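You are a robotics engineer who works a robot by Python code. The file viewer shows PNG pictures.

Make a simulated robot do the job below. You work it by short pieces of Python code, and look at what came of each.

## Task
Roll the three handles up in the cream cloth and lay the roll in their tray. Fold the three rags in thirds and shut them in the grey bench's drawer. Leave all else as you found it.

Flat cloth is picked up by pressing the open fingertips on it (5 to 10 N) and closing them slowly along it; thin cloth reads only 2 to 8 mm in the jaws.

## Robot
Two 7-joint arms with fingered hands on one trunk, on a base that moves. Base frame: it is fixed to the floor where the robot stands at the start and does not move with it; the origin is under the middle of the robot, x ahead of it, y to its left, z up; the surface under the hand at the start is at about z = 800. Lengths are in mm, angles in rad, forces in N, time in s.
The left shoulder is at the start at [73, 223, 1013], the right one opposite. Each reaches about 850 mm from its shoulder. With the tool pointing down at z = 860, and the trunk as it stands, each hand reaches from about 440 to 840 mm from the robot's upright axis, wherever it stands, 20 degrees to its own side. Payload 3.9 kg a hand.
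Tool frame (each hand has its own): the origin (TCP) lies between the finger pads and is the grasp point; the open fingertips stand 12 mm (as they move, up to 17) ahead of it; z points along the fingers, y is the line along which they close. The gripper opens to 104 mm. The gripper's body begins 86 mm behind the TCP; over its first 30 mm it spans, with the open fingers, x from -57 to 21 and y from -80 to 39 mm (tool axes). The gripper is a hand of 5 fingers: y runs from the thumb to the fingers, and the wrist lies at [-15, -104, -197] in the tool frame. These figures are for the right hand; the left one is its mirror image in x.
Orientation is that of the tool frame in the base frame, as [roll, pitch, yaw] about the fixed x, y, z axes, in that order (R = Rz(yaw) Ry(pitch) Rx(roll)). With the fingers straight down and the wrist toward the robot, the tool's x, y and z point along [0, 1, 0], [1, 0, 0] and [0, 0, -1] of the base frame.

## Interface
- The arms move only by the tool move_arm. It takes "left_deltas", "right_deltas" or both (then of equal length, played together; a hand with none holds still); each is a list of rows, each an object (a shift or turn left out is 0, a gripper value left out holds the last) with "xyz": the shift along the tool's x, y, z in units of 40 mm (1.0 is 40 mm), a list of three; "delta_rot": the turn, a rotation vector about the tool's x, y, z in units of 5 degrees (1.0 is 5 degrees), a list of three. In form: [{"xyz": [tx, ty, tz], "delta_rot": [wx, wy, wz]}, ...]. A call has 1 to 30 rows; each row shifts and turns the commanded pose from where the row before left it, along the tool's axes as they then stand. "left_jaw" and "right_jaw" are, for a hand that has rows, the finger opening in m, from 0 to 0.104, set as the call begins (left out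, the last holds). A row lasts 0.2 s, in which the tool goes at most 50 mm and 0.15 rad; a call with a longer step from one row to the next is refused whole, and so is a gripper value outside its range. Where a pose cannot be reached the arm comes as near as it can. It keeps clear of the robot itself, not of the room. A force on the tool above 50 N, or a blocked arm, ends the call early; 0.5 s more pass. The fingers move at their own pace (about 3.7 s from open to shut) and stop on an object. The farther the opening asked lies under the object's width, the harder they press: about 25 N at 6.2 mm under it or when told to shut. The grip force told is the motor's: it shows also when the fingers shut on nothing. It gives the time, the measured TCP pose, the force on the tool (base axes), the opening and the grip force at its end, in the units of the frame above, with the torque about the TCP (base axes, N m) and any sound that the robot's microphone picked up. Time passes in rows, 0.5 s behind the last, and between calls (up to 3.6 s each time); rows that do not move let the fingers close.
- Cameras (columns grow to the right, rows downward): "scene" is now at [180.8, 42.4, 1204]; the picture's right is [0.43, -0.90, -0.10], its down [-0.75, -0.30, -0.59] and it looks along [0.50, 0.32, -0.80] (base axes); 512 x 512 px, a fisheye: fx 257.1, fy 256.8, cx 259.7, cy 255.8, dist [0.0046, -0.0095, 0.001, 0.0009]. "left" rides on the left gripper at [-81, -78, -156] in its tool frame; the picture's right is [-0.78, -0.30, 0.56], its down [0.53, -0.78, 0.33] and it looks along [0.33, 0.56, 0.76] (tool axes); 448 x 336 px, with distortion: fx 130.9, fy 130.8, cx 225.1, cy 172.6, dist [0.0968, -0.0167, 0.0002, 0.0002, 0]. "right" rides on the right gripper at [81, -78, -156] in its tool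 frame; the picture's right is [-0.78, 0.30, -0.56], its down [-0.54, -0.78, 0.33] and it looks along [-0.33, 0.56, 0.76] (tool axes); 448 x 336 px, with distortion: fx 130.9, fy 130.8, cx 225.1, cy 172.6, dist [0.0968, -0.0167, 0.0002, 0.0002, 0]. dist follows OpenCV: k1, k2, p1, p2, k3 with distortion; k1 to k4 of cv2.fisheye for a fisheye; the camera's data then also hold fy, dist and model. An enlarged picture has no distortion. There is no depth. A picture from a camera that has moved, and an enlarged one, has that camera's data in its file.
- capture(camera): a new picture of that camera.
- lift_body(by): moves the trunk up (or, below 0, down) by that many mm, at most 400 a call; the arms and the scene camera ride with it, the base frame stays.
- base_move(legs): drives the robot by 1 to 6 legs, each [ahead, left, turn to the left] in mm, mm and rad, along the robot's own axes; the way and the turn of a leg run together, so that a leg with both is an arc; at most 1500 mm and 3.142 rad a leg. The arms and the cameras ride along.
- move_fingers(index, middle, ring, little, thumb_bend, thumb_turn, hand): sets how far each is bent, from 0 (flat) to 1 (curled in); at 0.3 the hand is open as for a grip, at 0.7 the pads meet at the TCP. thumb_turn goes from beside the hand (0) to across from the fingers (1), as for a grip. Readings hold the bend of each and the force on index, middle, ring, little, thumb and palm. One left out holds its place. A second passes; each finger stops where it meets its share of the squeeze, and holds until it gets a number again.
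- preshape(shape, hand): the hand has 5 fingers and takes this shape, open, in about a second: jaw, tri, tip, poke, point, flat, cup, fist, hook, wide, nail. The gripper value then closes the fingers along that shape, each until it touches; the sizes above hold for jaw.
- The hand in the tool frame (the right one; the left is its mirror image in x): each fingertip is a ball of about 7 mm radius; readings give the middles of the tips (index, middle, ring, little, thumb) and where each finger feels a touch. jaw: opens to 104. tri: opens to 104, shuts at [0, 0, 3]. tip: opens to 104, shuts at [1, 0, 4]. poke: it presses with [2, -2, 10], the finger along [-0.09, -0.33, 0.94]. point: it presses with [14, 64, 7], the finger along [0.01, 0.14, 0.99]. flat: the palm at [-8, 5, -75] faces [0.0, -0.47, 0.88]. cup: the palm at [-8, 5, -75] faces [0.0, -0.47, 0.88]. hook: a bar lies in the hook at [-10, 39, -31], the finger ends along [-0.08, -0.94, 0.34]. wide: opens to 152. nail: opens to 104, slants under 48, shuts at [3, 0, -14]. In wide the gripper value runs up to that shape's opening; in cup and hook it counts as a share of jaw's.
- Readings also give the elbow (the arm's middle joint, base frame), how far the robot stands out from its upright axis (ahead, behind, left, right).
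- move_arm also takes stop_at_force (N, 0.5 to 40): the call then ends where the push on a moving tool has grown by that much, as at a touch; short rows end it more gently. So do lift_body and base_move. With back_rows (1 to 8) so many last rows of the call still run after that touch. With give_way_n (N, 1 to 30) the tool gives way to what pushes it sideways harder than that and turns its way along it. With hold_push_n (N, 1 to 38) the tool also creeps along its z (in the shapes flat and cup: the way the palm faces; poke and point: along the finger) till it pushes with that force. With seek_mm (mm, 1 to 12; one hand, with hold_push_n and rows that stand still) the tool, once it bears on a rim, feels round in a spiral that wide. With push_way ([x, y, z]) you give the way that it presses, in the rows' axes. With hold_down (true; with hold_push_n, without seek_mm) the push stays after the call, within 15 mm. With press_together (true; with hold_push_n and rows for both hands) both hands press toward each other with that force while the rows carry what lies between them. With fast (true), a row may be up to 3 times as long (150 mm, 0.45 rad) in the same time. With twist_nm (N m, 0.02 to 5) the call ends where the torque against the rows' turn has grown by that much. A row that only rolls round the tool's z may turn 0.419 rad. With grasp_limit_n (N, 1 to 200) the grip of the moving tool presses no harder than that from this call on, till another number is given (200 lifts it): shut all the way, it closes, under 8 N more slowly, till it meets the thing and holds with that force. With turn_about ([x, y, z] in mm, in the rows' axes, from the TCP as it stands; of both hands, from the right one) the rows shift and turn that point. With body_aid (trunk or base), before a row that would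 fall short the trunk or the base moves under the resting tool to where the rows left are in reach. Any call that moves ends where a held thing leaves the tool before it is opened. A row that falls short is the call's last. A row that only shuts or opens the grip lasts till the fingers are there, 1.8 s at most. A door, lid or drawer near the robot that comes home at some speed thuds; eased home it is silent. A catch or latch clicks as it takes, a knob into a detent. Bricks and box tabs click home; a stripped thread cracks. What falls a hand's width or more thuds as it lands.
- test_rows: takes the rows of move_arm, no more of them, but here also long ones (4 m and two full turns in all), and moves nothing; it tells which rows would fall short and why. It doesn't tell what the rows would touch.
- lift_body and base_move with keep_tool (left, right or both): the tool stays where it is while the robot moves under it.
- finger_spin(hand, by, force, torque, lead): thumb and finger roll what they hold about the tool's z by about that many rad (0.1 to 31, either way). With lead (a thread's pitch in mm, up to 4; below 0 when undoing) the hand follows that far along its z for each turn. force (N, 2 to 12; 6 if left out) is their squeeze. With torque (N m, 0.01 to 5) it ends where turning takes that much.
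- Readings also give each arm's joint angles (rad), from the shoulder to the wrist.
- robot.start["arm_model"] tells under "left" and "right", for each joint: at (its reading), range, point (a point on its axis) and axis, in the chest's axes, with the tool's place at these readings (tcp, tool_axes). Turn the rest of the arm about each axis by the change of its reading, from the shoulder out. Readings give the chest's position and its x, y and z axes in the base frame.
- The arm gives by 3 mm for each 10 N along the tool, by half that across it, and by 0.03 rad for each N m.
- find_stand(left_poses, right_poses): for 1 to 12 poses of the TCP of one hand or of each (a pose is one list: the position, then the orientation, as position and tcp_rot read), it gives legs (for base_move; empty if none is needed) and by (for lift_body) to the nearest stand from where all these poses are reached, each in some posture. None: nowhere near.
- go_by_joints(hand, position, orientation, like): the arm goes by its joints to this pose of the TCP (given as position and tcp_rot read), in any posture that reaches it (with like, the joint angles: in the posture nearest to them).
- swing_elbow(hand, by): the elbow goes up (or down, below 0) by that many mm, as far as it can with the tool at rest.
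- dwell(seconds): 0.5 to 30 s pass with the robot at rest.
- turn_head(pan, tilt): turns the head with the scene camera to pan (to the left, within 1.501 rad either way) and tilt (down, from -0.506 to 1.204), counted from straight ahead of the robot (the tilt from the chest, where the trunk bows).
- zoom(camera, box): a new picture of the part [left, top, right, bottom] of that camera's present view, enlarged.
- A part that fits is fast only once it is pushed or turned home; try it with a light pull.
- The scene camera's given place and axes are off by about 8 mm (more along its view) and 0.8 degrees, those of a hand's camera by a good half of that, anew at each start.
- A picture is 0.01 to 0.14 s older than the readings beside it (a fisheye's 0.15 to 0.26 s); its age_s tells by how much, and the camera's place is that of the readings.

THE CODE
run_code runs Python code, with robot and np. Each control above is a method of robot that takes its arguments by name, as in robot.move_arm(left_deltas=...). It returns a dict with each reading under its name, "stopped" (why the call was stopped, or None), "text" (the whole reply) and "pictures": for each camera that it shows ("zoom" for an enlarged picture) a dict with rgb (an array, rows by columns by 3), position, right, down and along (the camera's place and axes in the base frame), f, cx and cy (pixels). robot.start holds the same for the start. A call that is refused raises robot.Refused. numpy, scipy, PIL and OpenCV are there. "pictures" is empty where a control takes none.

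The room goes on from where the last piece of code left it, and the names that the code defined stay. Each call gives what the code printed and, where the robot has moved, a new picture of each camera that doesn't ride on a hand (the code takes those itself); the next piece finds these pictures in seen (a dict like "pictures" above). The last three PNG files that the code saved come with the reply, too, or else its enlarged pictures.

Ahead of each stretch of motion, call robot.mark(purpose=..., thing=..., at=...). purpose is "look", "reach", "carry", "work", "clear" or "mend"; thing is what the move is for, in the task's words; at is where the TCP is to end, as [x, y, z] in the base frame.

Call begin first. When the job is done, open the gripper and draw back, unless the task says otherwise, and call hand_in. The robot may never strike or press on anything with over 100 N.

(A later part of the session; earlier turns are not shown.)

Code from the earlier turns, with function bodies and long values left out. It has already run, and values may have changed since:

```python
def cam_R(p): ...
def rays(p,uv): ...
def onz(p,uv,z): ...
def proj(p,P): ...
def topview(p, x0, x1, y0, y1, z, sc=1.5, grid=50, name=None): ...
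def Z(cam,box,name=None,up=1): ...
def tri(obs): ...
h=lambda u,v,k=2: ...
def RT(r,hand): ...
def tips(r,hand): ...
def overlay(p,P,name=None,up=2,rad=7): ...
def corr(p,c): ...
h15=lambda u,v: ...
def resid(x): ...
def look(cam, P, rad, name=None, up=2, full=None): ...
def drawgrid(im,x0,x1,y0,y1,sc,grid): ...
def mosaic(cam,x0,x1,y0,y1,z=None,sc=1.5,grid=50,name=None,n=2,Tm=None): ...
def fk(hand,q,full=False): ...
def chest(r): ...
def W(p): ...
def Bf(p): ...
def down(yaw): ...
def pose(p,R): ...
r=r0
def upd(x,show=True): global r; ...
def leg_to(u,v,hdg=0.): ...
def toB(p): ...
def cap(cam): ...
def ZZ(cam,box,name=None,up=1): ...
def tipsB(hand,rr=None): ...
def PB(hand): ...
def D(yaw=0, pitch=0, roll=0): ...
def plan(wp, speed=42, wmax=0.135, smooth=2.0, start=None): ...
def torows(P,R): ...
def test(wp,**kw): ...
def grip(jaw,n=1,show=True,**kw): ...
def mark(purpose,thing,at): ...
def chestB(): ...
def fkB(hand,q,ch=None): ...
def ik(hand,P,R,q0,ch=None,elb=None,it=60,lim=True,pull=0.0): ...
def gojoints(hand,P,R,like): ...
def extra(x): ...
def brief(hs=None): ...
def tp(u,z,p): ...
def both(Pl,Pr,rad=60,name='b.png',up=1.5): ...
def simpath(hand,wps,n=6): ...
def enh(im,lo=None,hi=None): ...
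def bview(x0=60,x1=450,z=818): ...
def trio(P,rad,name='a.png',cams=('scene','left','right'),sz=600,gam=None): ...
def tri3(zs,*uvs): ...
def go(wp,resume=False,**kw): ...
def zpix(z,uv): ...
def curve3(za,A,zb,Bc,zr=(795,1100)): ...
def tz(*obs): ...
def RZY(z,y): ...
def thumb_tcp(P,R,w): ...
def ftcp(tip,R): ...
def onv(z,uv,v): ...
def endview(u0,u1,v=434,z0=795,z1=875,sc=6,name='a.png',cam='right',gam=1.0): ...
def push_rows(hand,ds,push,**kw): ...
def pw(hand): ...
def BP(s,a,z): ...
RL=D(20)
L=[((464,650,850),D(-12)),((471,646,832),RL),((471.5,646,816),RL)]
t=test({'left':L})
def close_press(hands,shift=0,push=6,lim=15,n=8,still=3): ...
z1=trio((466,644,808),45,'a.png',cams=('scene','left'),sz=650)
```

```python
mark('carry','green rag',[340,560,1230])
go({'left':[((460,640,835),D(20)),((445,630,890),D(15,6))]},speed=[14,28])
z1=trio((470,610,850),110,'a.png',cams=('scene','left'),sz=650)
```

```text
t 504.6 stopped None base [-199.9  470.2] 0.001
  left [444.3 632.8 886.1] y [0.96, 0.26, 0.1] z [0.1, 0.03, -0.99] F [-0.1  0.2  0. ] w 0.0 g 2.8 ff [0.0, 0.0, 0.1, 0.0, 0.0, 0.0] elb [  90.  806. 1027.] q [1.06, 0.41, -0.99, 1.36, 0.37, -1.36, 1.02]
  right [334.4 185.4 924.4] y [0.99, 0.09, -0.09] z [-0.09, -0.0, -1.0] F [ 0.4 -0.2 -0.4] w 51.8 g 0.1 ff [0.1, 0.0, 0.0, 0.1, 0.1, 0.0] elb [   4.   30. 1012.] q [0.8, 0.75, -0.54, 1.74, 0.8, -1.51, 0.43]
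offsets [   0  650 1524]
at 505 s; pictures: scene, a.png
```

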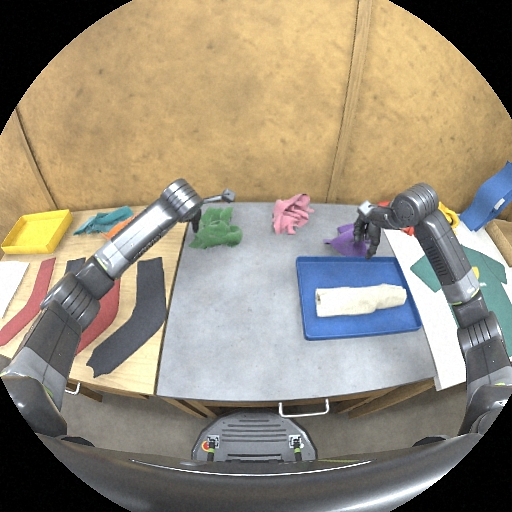

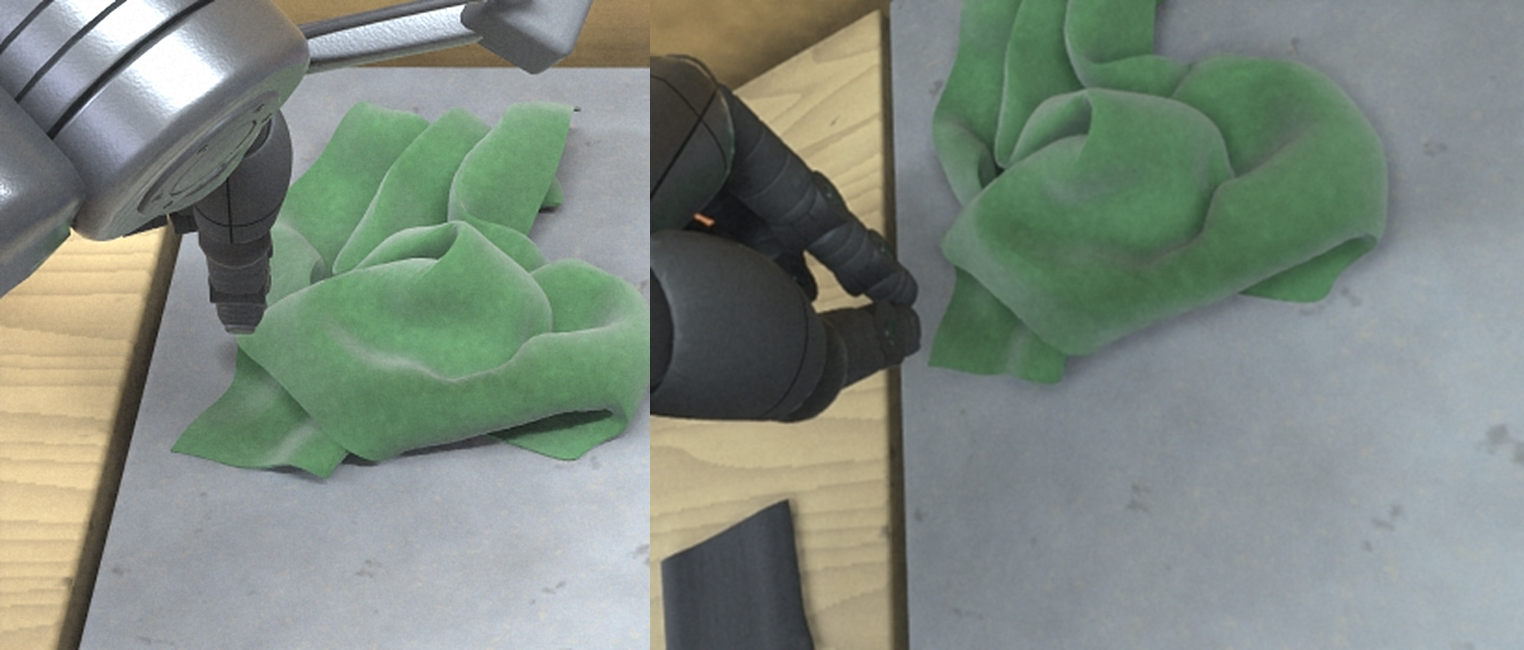

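```python
print(onz(z1[1],zpix(z1[1],[(930,366),(1060,383),(1066,354)]),802).round(1))
c0=onz(z1[1],zpix(z1[1],[(930,366)]),802)[0]
p=c0+[9,-11,0]
mark('mend','green rag',[p[0]-90,p[1]-35,813])
go({'left':[((p[0]-4,p[1]-4,845),D(-15)),((p[0],p[1],816),D(-35))]},speed=[26,14],show=False)
push_rows('left',[(0,0,0)]*2+[(-6,-2,0),(-12,-5,0)]+[(-16,-6,0)]*4+[(-8,-3,0)],3.5)
z1=trio((420,620,810),100,'a.png',cams=('scene','left'),sz=650)
```

```text
[[448.4 674.1 802. ]
 [432.9 618.9 802. ]
 [442.7 614.9 802. ]]
t 509.7 stopped None base [-199.9  470.2] 0.001
  left [367.5 629.4 811.1] y [0.82, -0.57, 0.0] z [0.0, 0.0, -1.0] F [1.1 1.3 3.9] w 0.0 g 14.9 ff [0.0, 0.0, 0.0, 0.0, 0.0, 0.0] elb [  38.  872. 1007.] q [0.9, 0.63, -0.99, 1.46, 0.97, -0.96, 0.05]
  right [334.2 185.9 924.6] y [0.99, 0.09, -0.09] z [-0.09, -0.0, -1.0] F [ 0.4 -0.1 -0.4] w 51.8 g 0.2 ff [0.0, 0.0, 0.1, 0.0, 0.0, 0.0] elb [   4.   30. 1012.] q [0.8, 0.75, -0.54, 1.74, 0.8, -1.51, 0.43]
offsets [   0  650 1524]
at 510 s; pictures: scene, a.png
```

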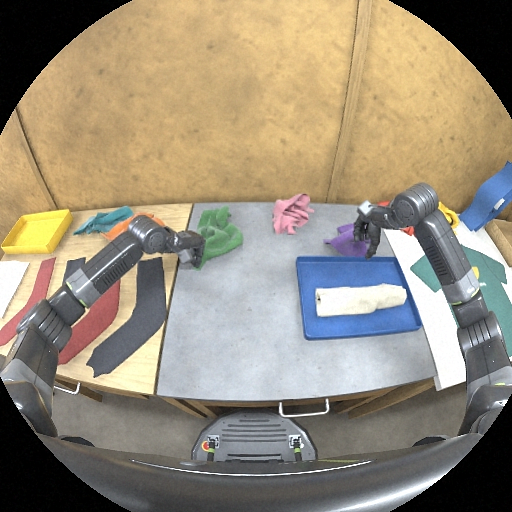

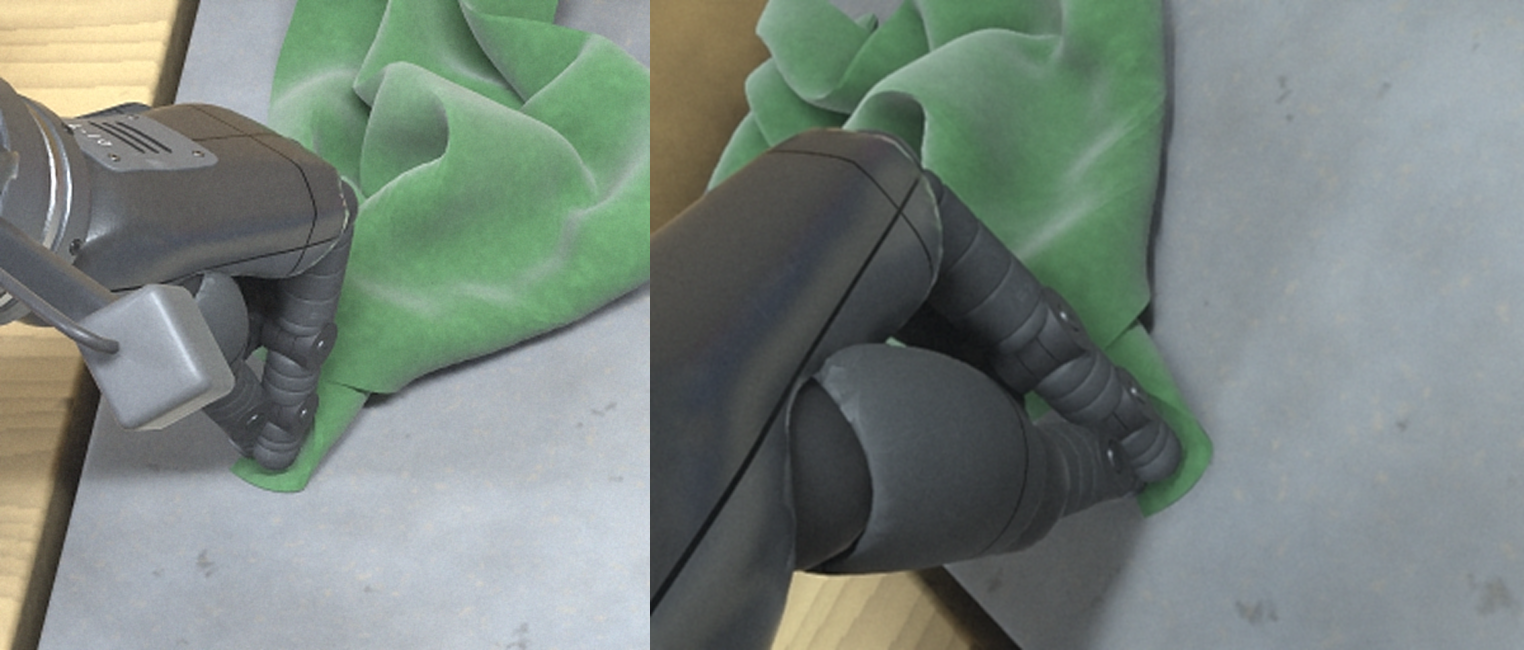

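```python
P0,_=PB('left')
go({'left':[(P0+[0,0,12],D(-35)),((362,632,852),D(-18))]},speed=[12,22],jaw={'left':40},resume=True,show=False)
upd(robot.preshape(shape='tri',hand='left'),False); brief(); print(tipsB('left').round(1))
z1=trio((395,625,810),70,'a.png',cams=('scene','left'),sz=650)
mosaic('left',330,470,560,690,z=803,sc=5,n=1,grid=10,name='b.png');
```

```text
t 512.2 stopped None base [-199.9  470.2] 0.001
  left [362.2 631.4 850.4] y [0.95, -0.31, -0.0] z [-0.0, -0.01, -1.0] F [-0.2  0.2 -0.2] w 95.0 g 0.1 ff [0.0, 0.0, 0.0, 0.0, 0.0, 0.0] elb [  37.  874. 1010.] q [0.91, 0.64, -0.94, 1.62, 0.74, -1.15, 0.48]
  right [334.3 185.9 924.6] y [0.99, 0.09, -0.09] z [-0.09, -0.0, -1.0] F [ 0.4 -0.2 -0.4] w 51.8 g 0.0 ff [0.0, 0.0, 0.0, 0.0, 0.0, 0.0] elb [   4.   30. 1012.] q [0.8, 0.75, -0.54, 1.74, 0.8, -1.51, 0.43]
[[414.8 605.3 847.1]
 [418.8 623.3 846.3]
 [363.7 657.1 905.7]
 [367.  669.2 911.8]
 [306.  649.7 848.5]]
offsets [   0  650 1524]
at 513 s; pictures: scene, a.png, b.png
```

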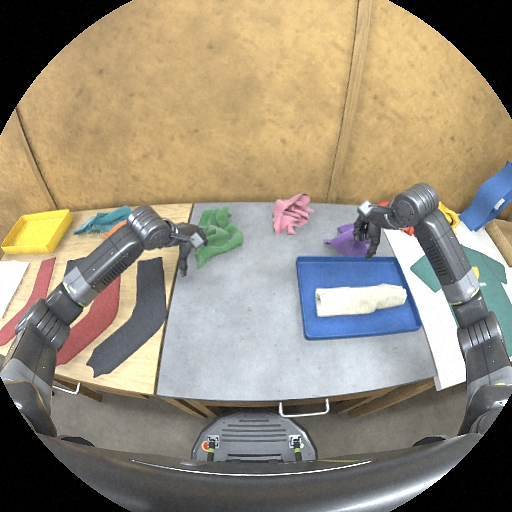

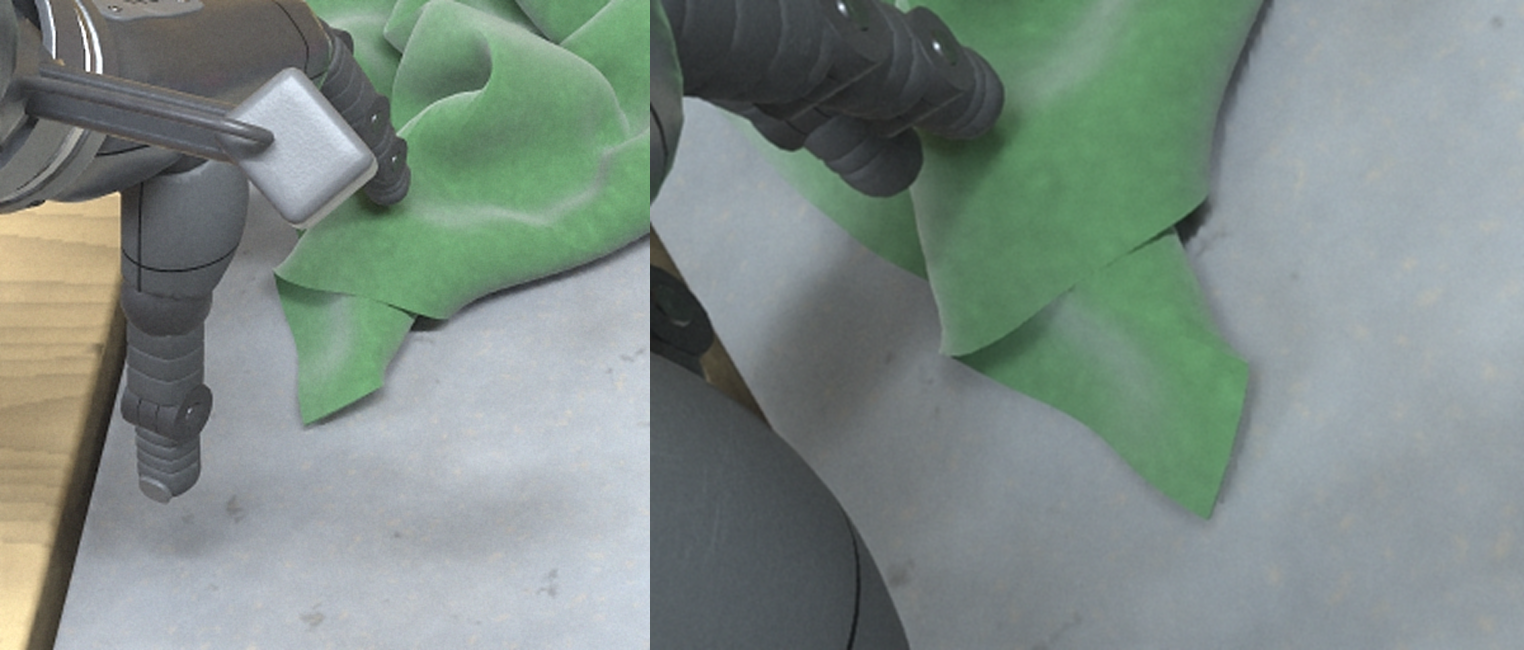

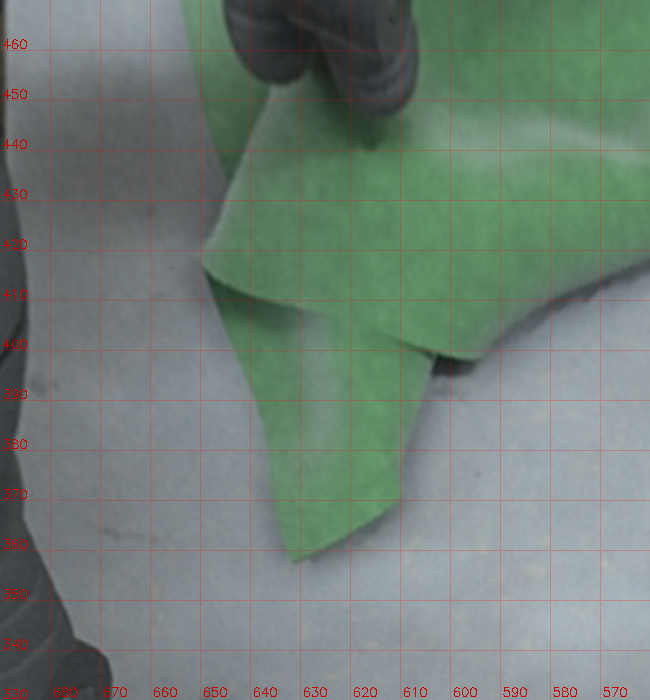

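```python
RL=D(-84)
mark('reach','green rag',[381,623,812])
go({'left':[((372,626,845),D(-50)),((381,623,830),RL),((381,623,815),RL)]},jaw={'left':36},speed=[10,9,6],wmax=0.11,show=False)
grip({'left':36},n=3,hold_push_n=5)
print(tipsB('left').round(1)[[0,1,4]])
z1=trio((381,623,808),45,'a.png',cams=('scene','left'),sz=600)
close_press(['left'],shift=0,push=5,lim=18,n=6,still=3)
z1=trio((381,623,808),45,'b.png',cams=('scene','left'),sz=600)
```

```text
t 517.9 stopped None base [-199.9  470.2] 0.001
  left [381.2 622.5 812.5] y [0.11, -0.99, -0.0] z [0.0, 0.0, -1.0] F [-0.4 -0.2  4.5] w 35.8 g 0.0 ff [0.0, 0.0, 0.1, 0.0, 0.0, 0.1] elb [  92.  809. 1031.] q [1.07, 0.41, -0.94, 0.88, 1.56, -1.29, -1.24]
  right [334.  185.5 924.5] y [0.99, 0.09, -0.09] z [-0.09, -0.0, -1.0] F [ 0.4 -0.1 -0.5] w 51.8 g 0.1 ff [0.0, 0.1, 0.0, 0.1, 0.0, 0.0] elb [   4.   30. 1012.] q [0.8, 0.75, -0.54, 1.74, 0.8, -1.51, 0.43]
   + left_mean force [0.12, -0.03, 2.58]
   + right_mean force [0.43, -0.07, -0.44]
[[375.3 596.5 808.9]
 [391.8 599.9 809.4]
 [379.1 648.3 809.6]]
offsets [   0  600 1407]
t 521.5 stopped None base [-199.9  470.2] 0.001
  left [381.5 623.  813.1] y [0.11, -0.99, -0.01] z [0.0, 0.01, -1.0] F [1.  0.2 5.2] w 0.0 g 17.8 ff [0.1, 0.1, 0.0, 0.1, 0.0, 0.1] elb [  92.  809. 1032.] q [1.08, 0.41, -0.94, 0.89, 1.55, -1.29, -1.24]
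  right [334.2 185.5 924.5] y [0.99, 0.09, -0.09] z [-0.09, -0.0, -1.0] F [ 0.5 -0.2 -0.4] w 51.8 g 0.0 ff [0.0, 0.0, 0.0, 0.0, 0.1, 0.0] elb [   4.   30. 1012.] q [0.8, 0.75, -0.54, 1.74, 0.8, -1.51, 0.43]
left [[370.7, 622.8, 810.5], [389.1, 618.2, 810.2], [382.2, 629.4, 809.8]]
offsets [   0  600 1407]
at 522 s; pictures: scene, a.png, b.png
```

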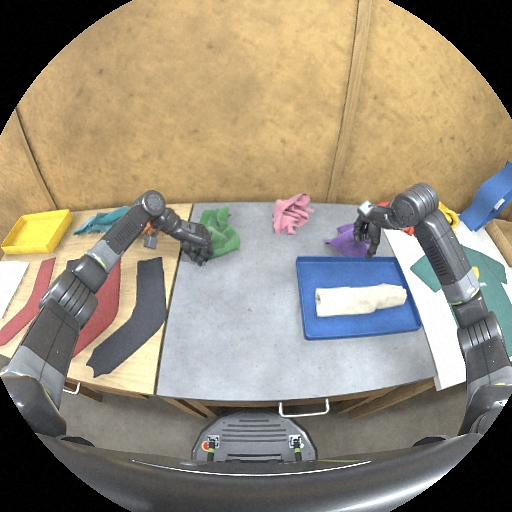

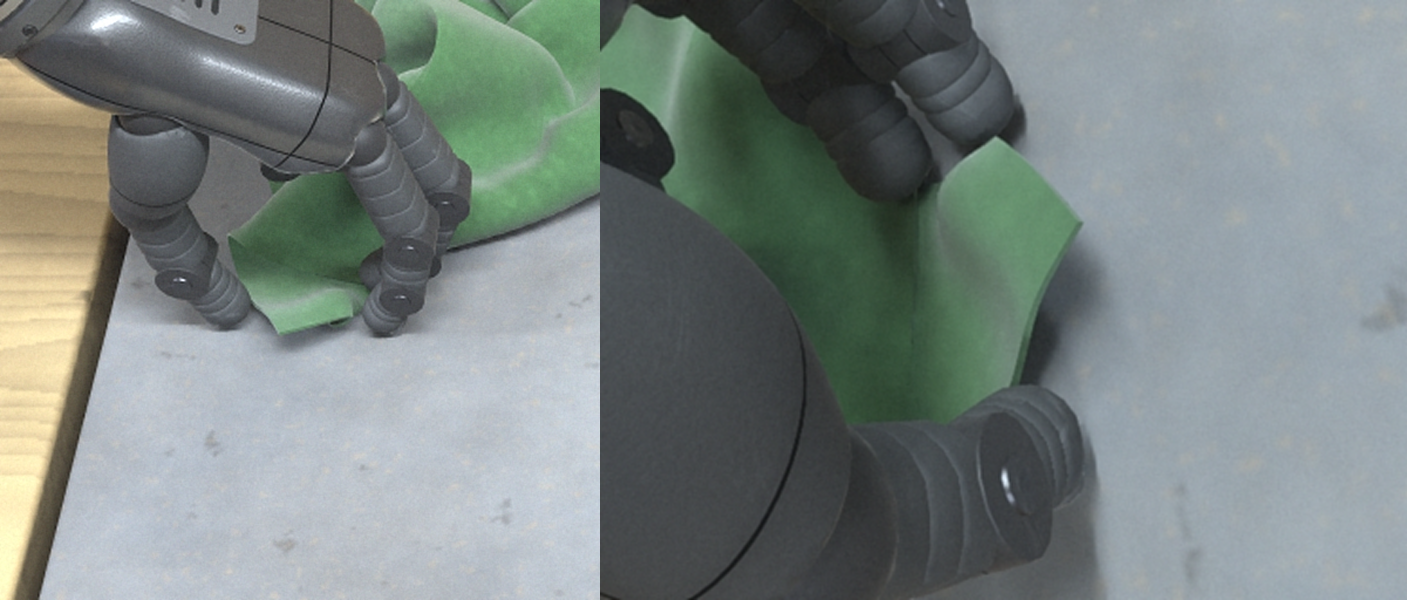

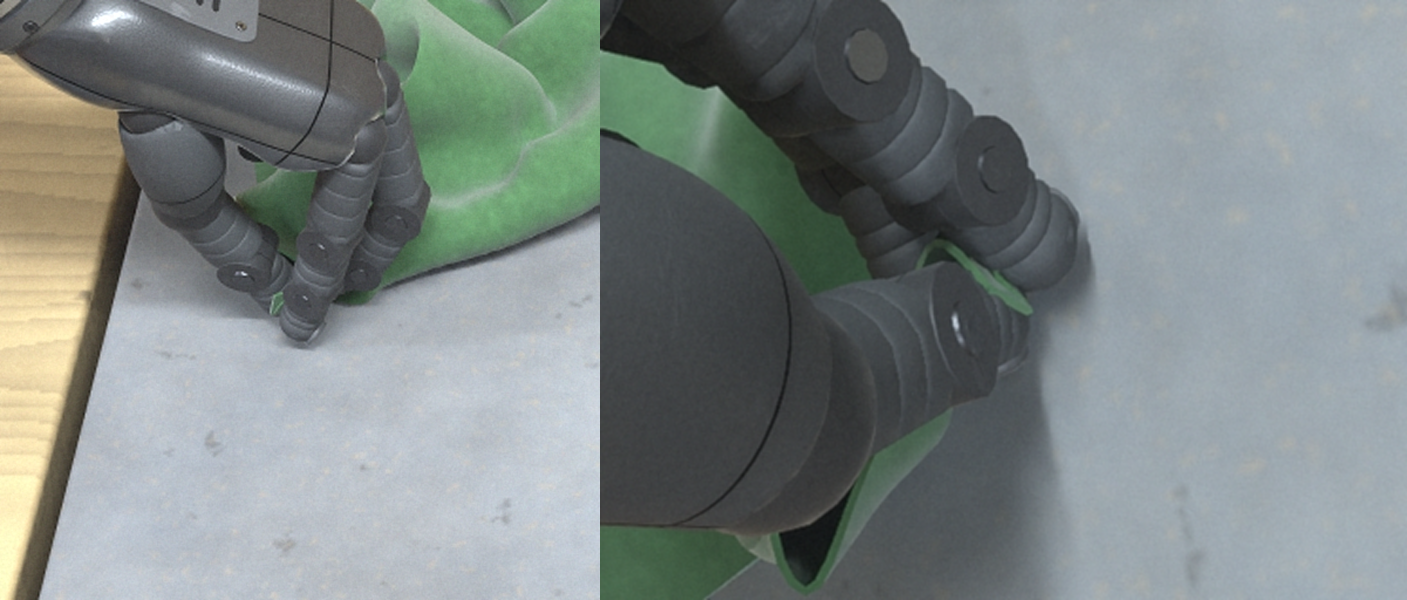

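```python
mark('carry','green rag',[380,560,1230])
x=go({'left':[((385,620,835),RL),((400,610,900),D(-78,3))]},speed=[14,28],show=False)
brief()
if r['left_gripper_force']>10 and not x['stopped']:
    L=[((420,595,1020),D(-62,15)),((400,580,1140),D(-48,30)),((370,570,1240),D(-40,42))]
    Rt=[((310,215,945),D(15,12)),((285,255,965),D(28,25)),((260,295,980),D(38,38))]
    t=test({'left':L,'right':Rt})
    if 'every row is in reach' in t['text']:
        go({'left':L,'right':Rt},speed=40)
        upd(robot.preshape(shape='tri',hand='right'),False)
z1=trio((370,570,1030),230,'a.png',cams=('scene','right'),sz=700)
```

```text
t 523.3 stopped None base [-199.9  470.2] 0.001
  left [399.3 610.1 896.8] y [0.21, -0.98, 0.05] z [0.01, -0.05, -1.0] F [-0.3  0.3 -0.2] w 0.0 g 18.1 ff [0.1, 0.0, 0.0, 0.1, 0.0, 0.1] elb [ 102.  816. 1058.] q [1.16, 0.43, -0.88, 0.98, 1.55, -1.34, -1.03]
  right [334.3 185.5 924.4] y [0.99, 0.09, -0.09] z [-0.09, -0.0, -1.0] F [ 0.5 -0.2 -0.5] w 51.8 g 0.0 ff [0.0, 0.0, 0.0, 0.0, 0.0, 0.0] elb [   4.   29. 1012.] q [0.8, 0.76, -0.54, 1.74, 0.8, -1.51, 0.43]
11 rows: every row is in reach
left fingertips at the last pose, as now bent (base frame): [[790.0, 665.0, 1237.0], [804.0, 677.0, 1242.0], [769.0, 721.0, 1287.0], [772.0, 733.0, 1290.0], [794.0, 677.0, 1234.0]]
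right fingertips at the last pose, as now bent (base frame): [[738.0, 412.0, 997.0], [750.0, 400.0, 997.0], [761.0, 387.0, 1001.0], [767.0, 373.0, 1012.0], [705.0, 369.0, 957.0]]
t 526.1 stopped None base [-199.9  470.2] 0.001
  left [ 368.4  570.2 1240.7] y [0.57, -0.48, 0.67] z [0.52, -0.43, -0.74] F [-0.4  0.5 -0.2] w 0.0 g 18.0 ff [0.0, 0.1, 0.1, 0.1, 0.0, 0.0] elb [  77.  888. 1110.] q [1.29, 0.68, -0.63, 1.82, 1.13, -0.99, 0.24]
  right [260.  295.1 980.1] y [0.62, 0.49, 0.62] z [0.49, 0.38, -0.79] F [-0.3  0.1 -0.8] w 51.8 g 0.1 ff [0.0, 0.0, 0.0, 0.1, 0.1, 0.0] elb [-123.  -23.  999.] q [0.24, 0.99, -0.32, 2.22, 0.95, -0.54, 0.11]
offsets [   0  700 1642]
at 527 s; pictures: scene, a.png
```

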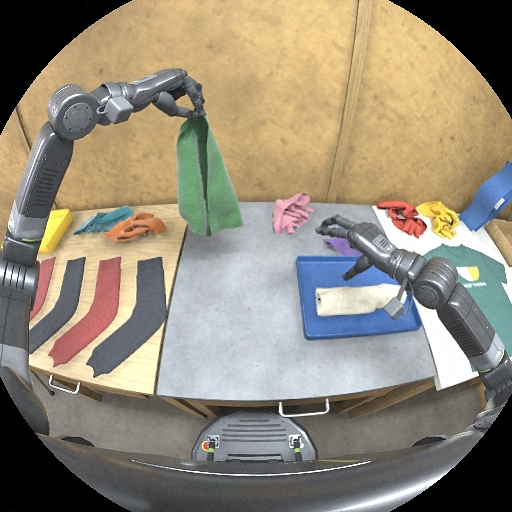

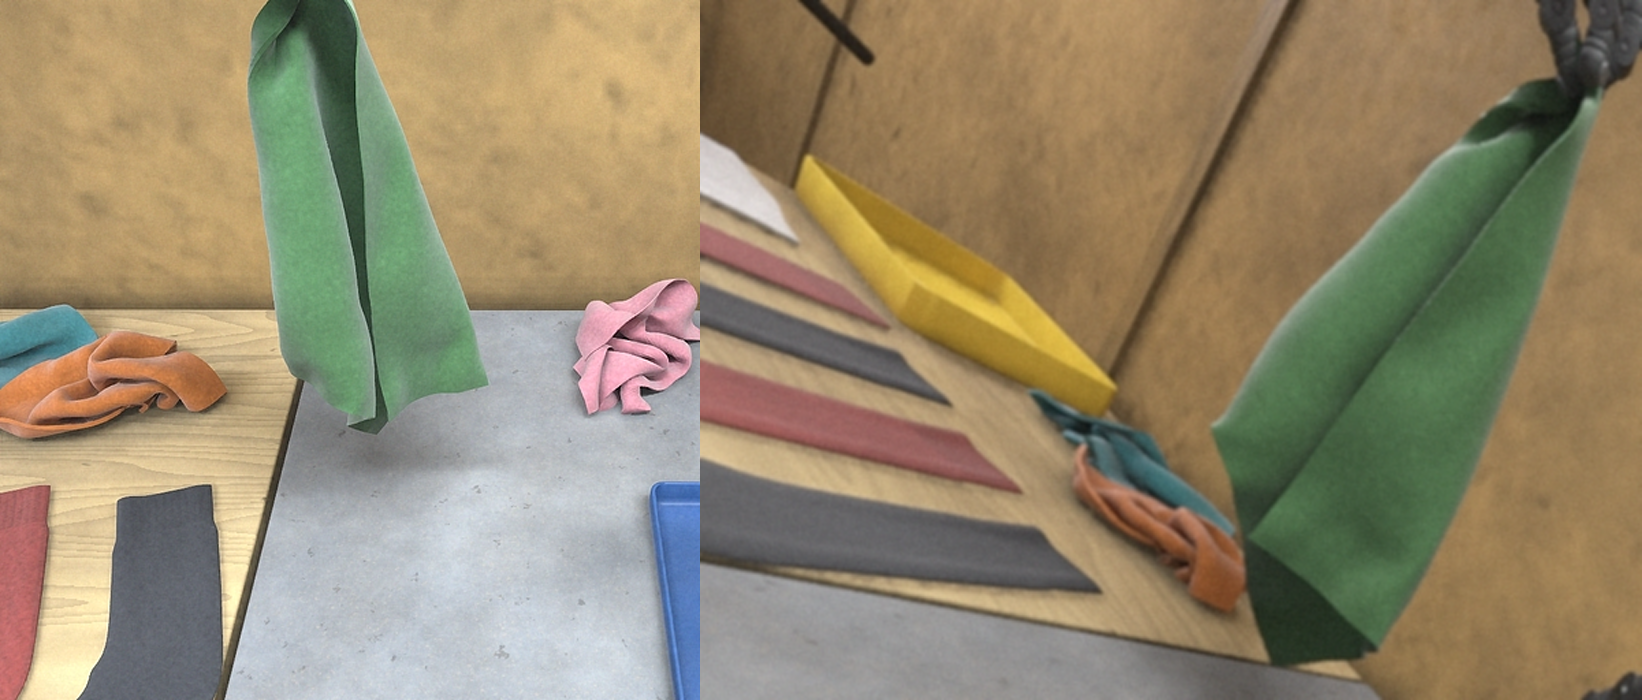

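```python
z1=trio((360,570,950),105,'a.png',cams=('scene','right'),sz=700,gam=.8)
look('left',(360,570,1000),130,'b.png')
look('scene',(368,570,1210),60,'c.png',up=1.4)
```

```text
offsets [   0  700 1642]
at 533 s; pictures: a.png, b.png, c.png
```

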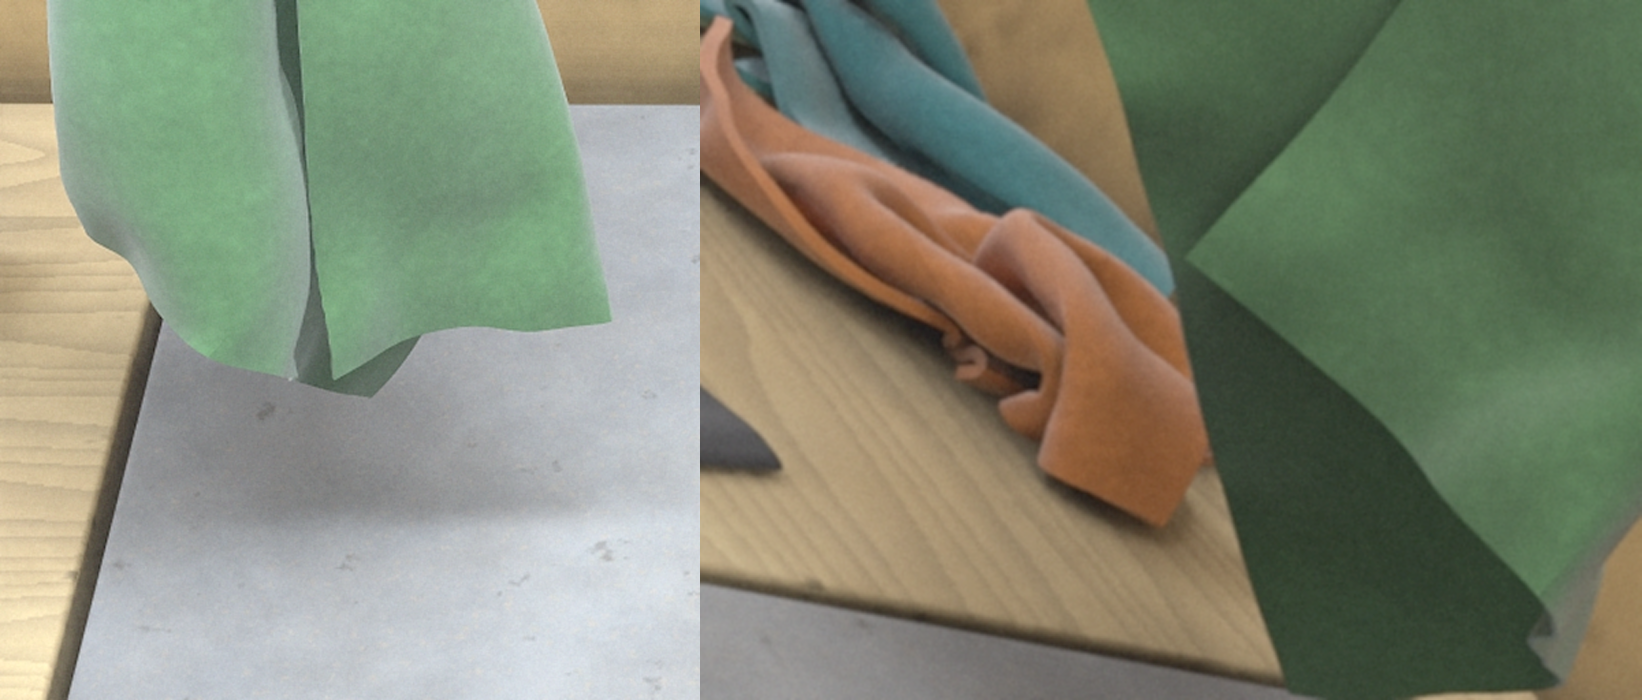

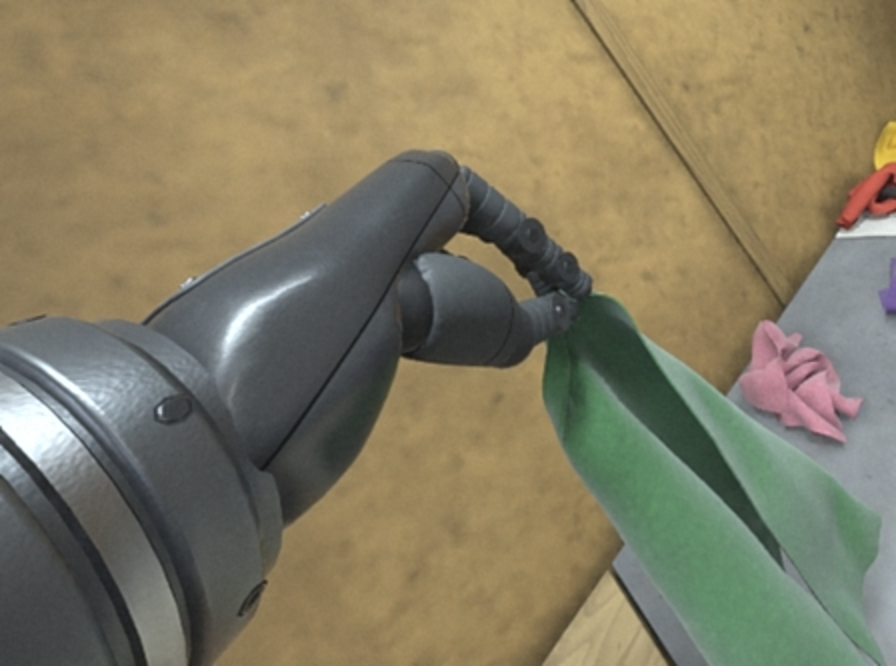

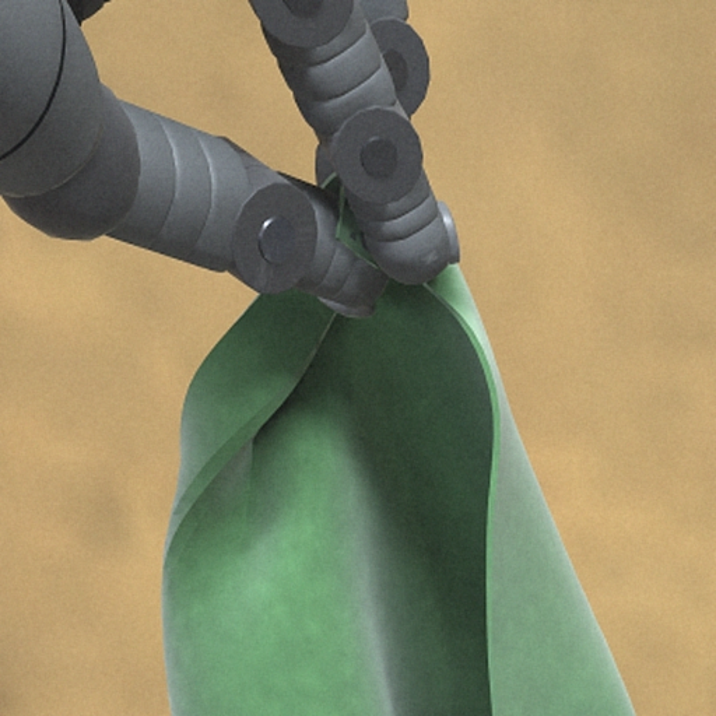

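```python
brief()
print(tri3(z1,(334,379),(1186,258)))
z1=trio((360,570,1020),260,cams=('scene','right'),sz=900)
```

```text
t 527.0 stopped None base [-199.9  470.2] 0.001
  left [ 368.4  570.6 1240.4] y [0.57, -0.48, 0.67] z [0.52, -0.43, -0.74] F [-0.3  0.3  0. ] w 0.0 g 18.2 ff [0.0, 0.0, 0.1, 0.0, 0.0, 0.0] elb [  77.  888. 1110.] q [1.29, 0.68, -0.63, 1.82, 1.13, -0.99, 0.24]
  right [260.  295.  980.1] y [0.62, 0.49, 0.62] z [0.49, 0.38, -0.79] F [-0.4  0.1 -0.7] w 97.6 g 0.1 ff [0.0, 0.0, 0.0, 0.0, 0.0, 0.0] elb [-123.  -23.  999.] q [0.24, 0.99, -0.32, 2.22, 0.95, -0.54, 0.11]
(array([334.1, 573.6, 955.2]), array([0.1, 0.1]))
offsets [   0  900 2111]
at 535 s; pictures: none, as the robot has not moved
```

View /tmp/a.png

```text
The path /tmp/a.png does not exist. Please provide a valid path.
```

```python
import os; print(os.getcwd())
z1=trio((360,570,1040),230,cams=('scene','right'),sz=750)
```

```text
/workdir/runs/start0
offsets [   0  750 1759]
at 537 s; pictures: a.png
```

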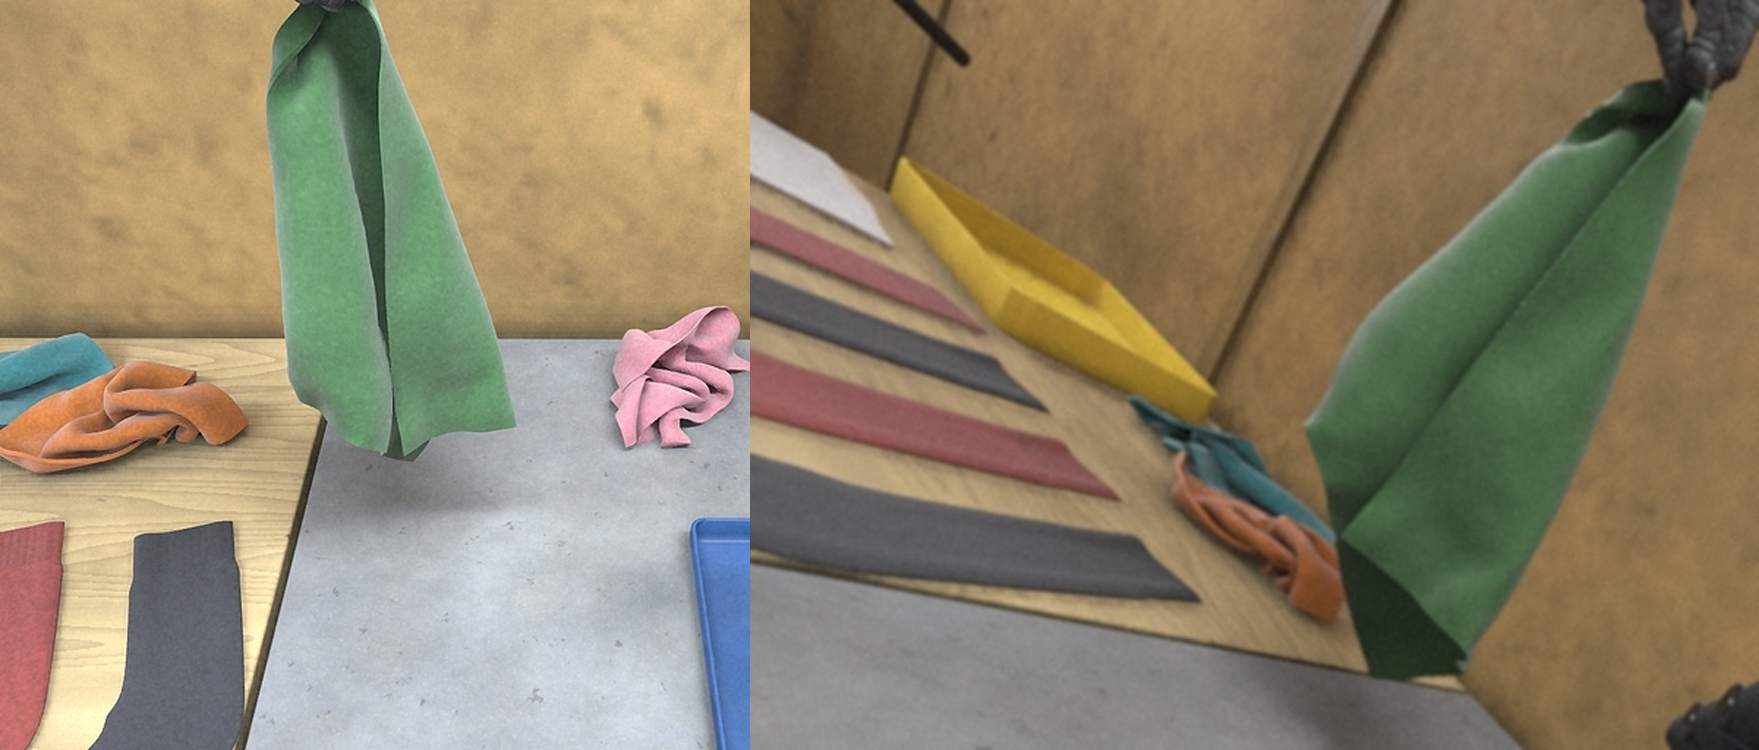

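```python
z1=trio((360,560,960),115,cams=('scene','right'),sz=800,gam=0.8)
```

```text
offsets [   0  800 1876]
at 540 s; pictures: a.png
```

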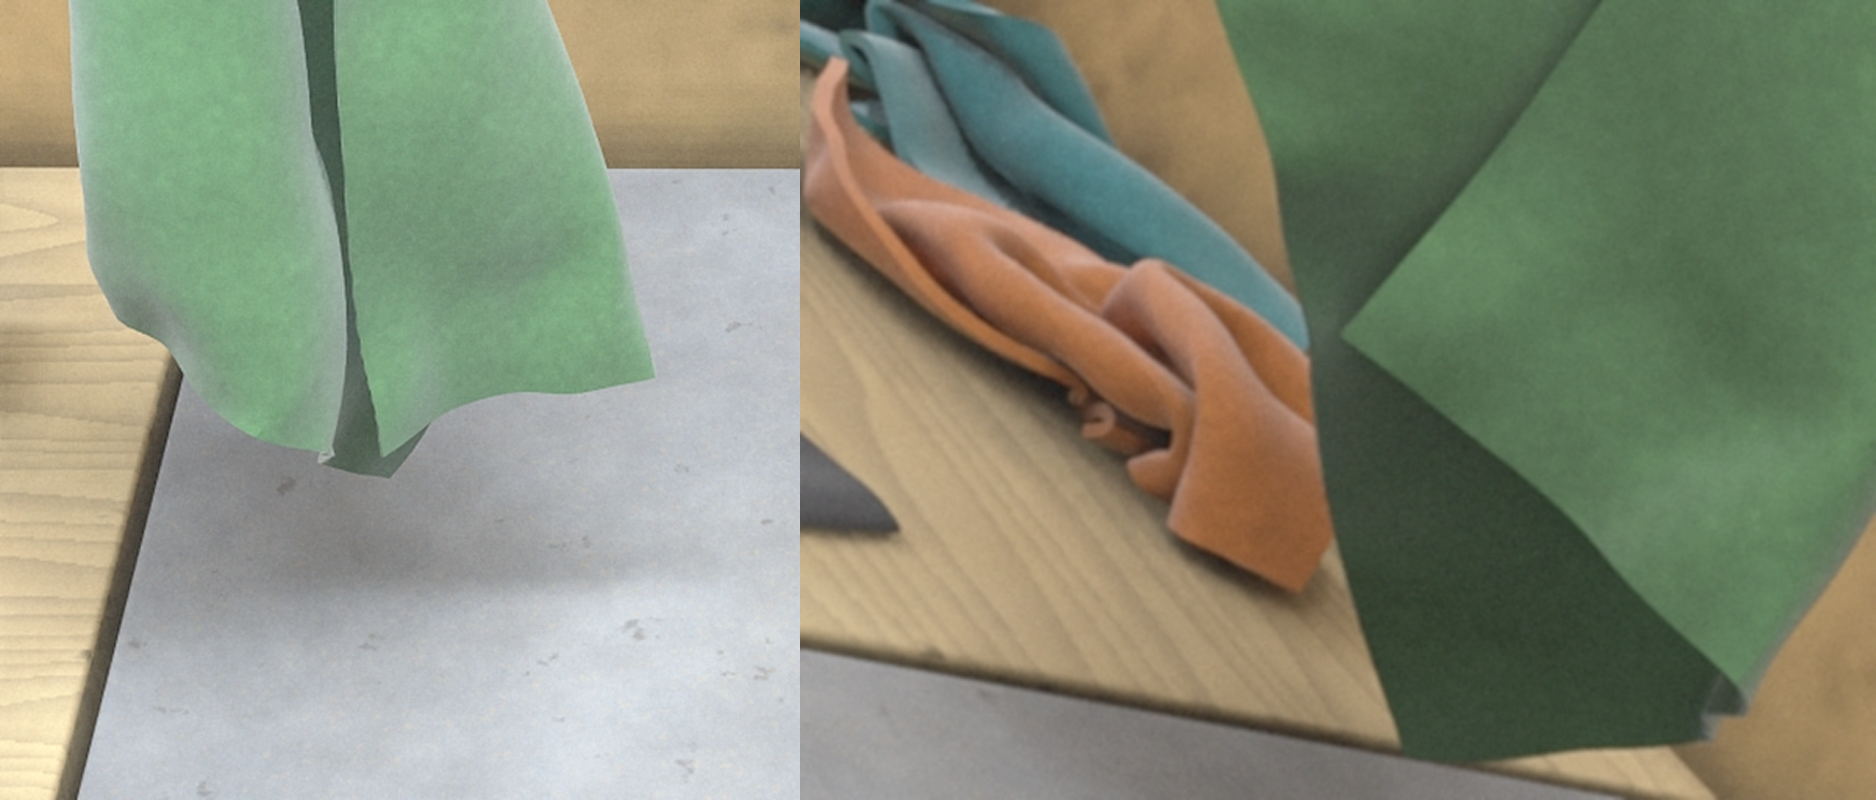

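```python
print('corner',tri3(z1,(383,457),(1340,333)))
print('fold bottom',tri3(z1,(655,377),(1745,700)))
print('lowest',tri3(z1,(390,478),(1402,750)))
print('left bottom',tri3(z1,(322,460),(1310,360)))
```

```text
corner (array([332.6, 565.9, 955. ]), array([0., 0.]))
fold bottom (array([380. , 490.2, 943.2]), array([0.7, 0.7]))
lowest (array([414.8, 584.9, 863.5]), array([0.8, 0.8]))
left bottom (array([346.7, 587. , 940.7]), array([0.6, 0.6]))
at 540 s; pictures: none, as the robot has not moved
```

```python
z1=trio((360,560,960),115,cams=('scene','right'),sz=700,gam=0.8)
z2=trio((368,570,1215),70,'b.png',cams=('scene','left','right'),sz=560,gam=0.7)
print(tipsB('left').round(1))
```

```text
offsets [   0  700 1642]
offsets [   0  560 1313 2066]
[[ 362.2  561.7 1237.8]
 [ 377.8  570.3 1241.2]
 [ 347.8  620.  1286.6]
 [ 352.1  631.6 1289.8]
 [ 366.6  573.4 1232.5]]
at 544 s; pictures: a.png
```

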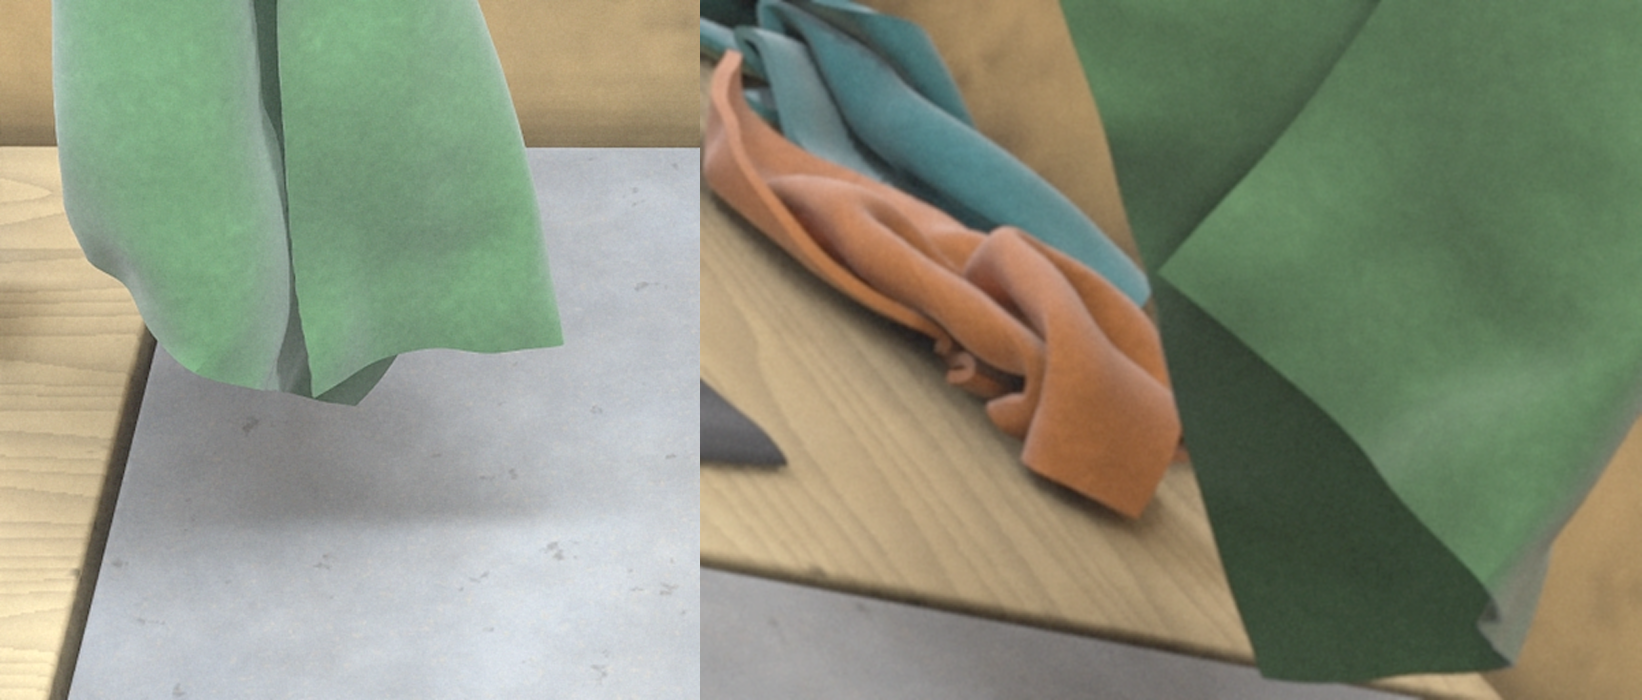

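```python
print('corner',tri3(z1,(313,398),(1157,271)))
z2=trio((368,570,1215),70,'b.png',cams=('scene','left','right'),sz=520,gam=0.7)
```

```text
corner (array([333.2, 573. , 955.3]), array([0.1, 0.1]))
offsets [   0  520 1220 1920]
at 546 s; pictures: b.png
```

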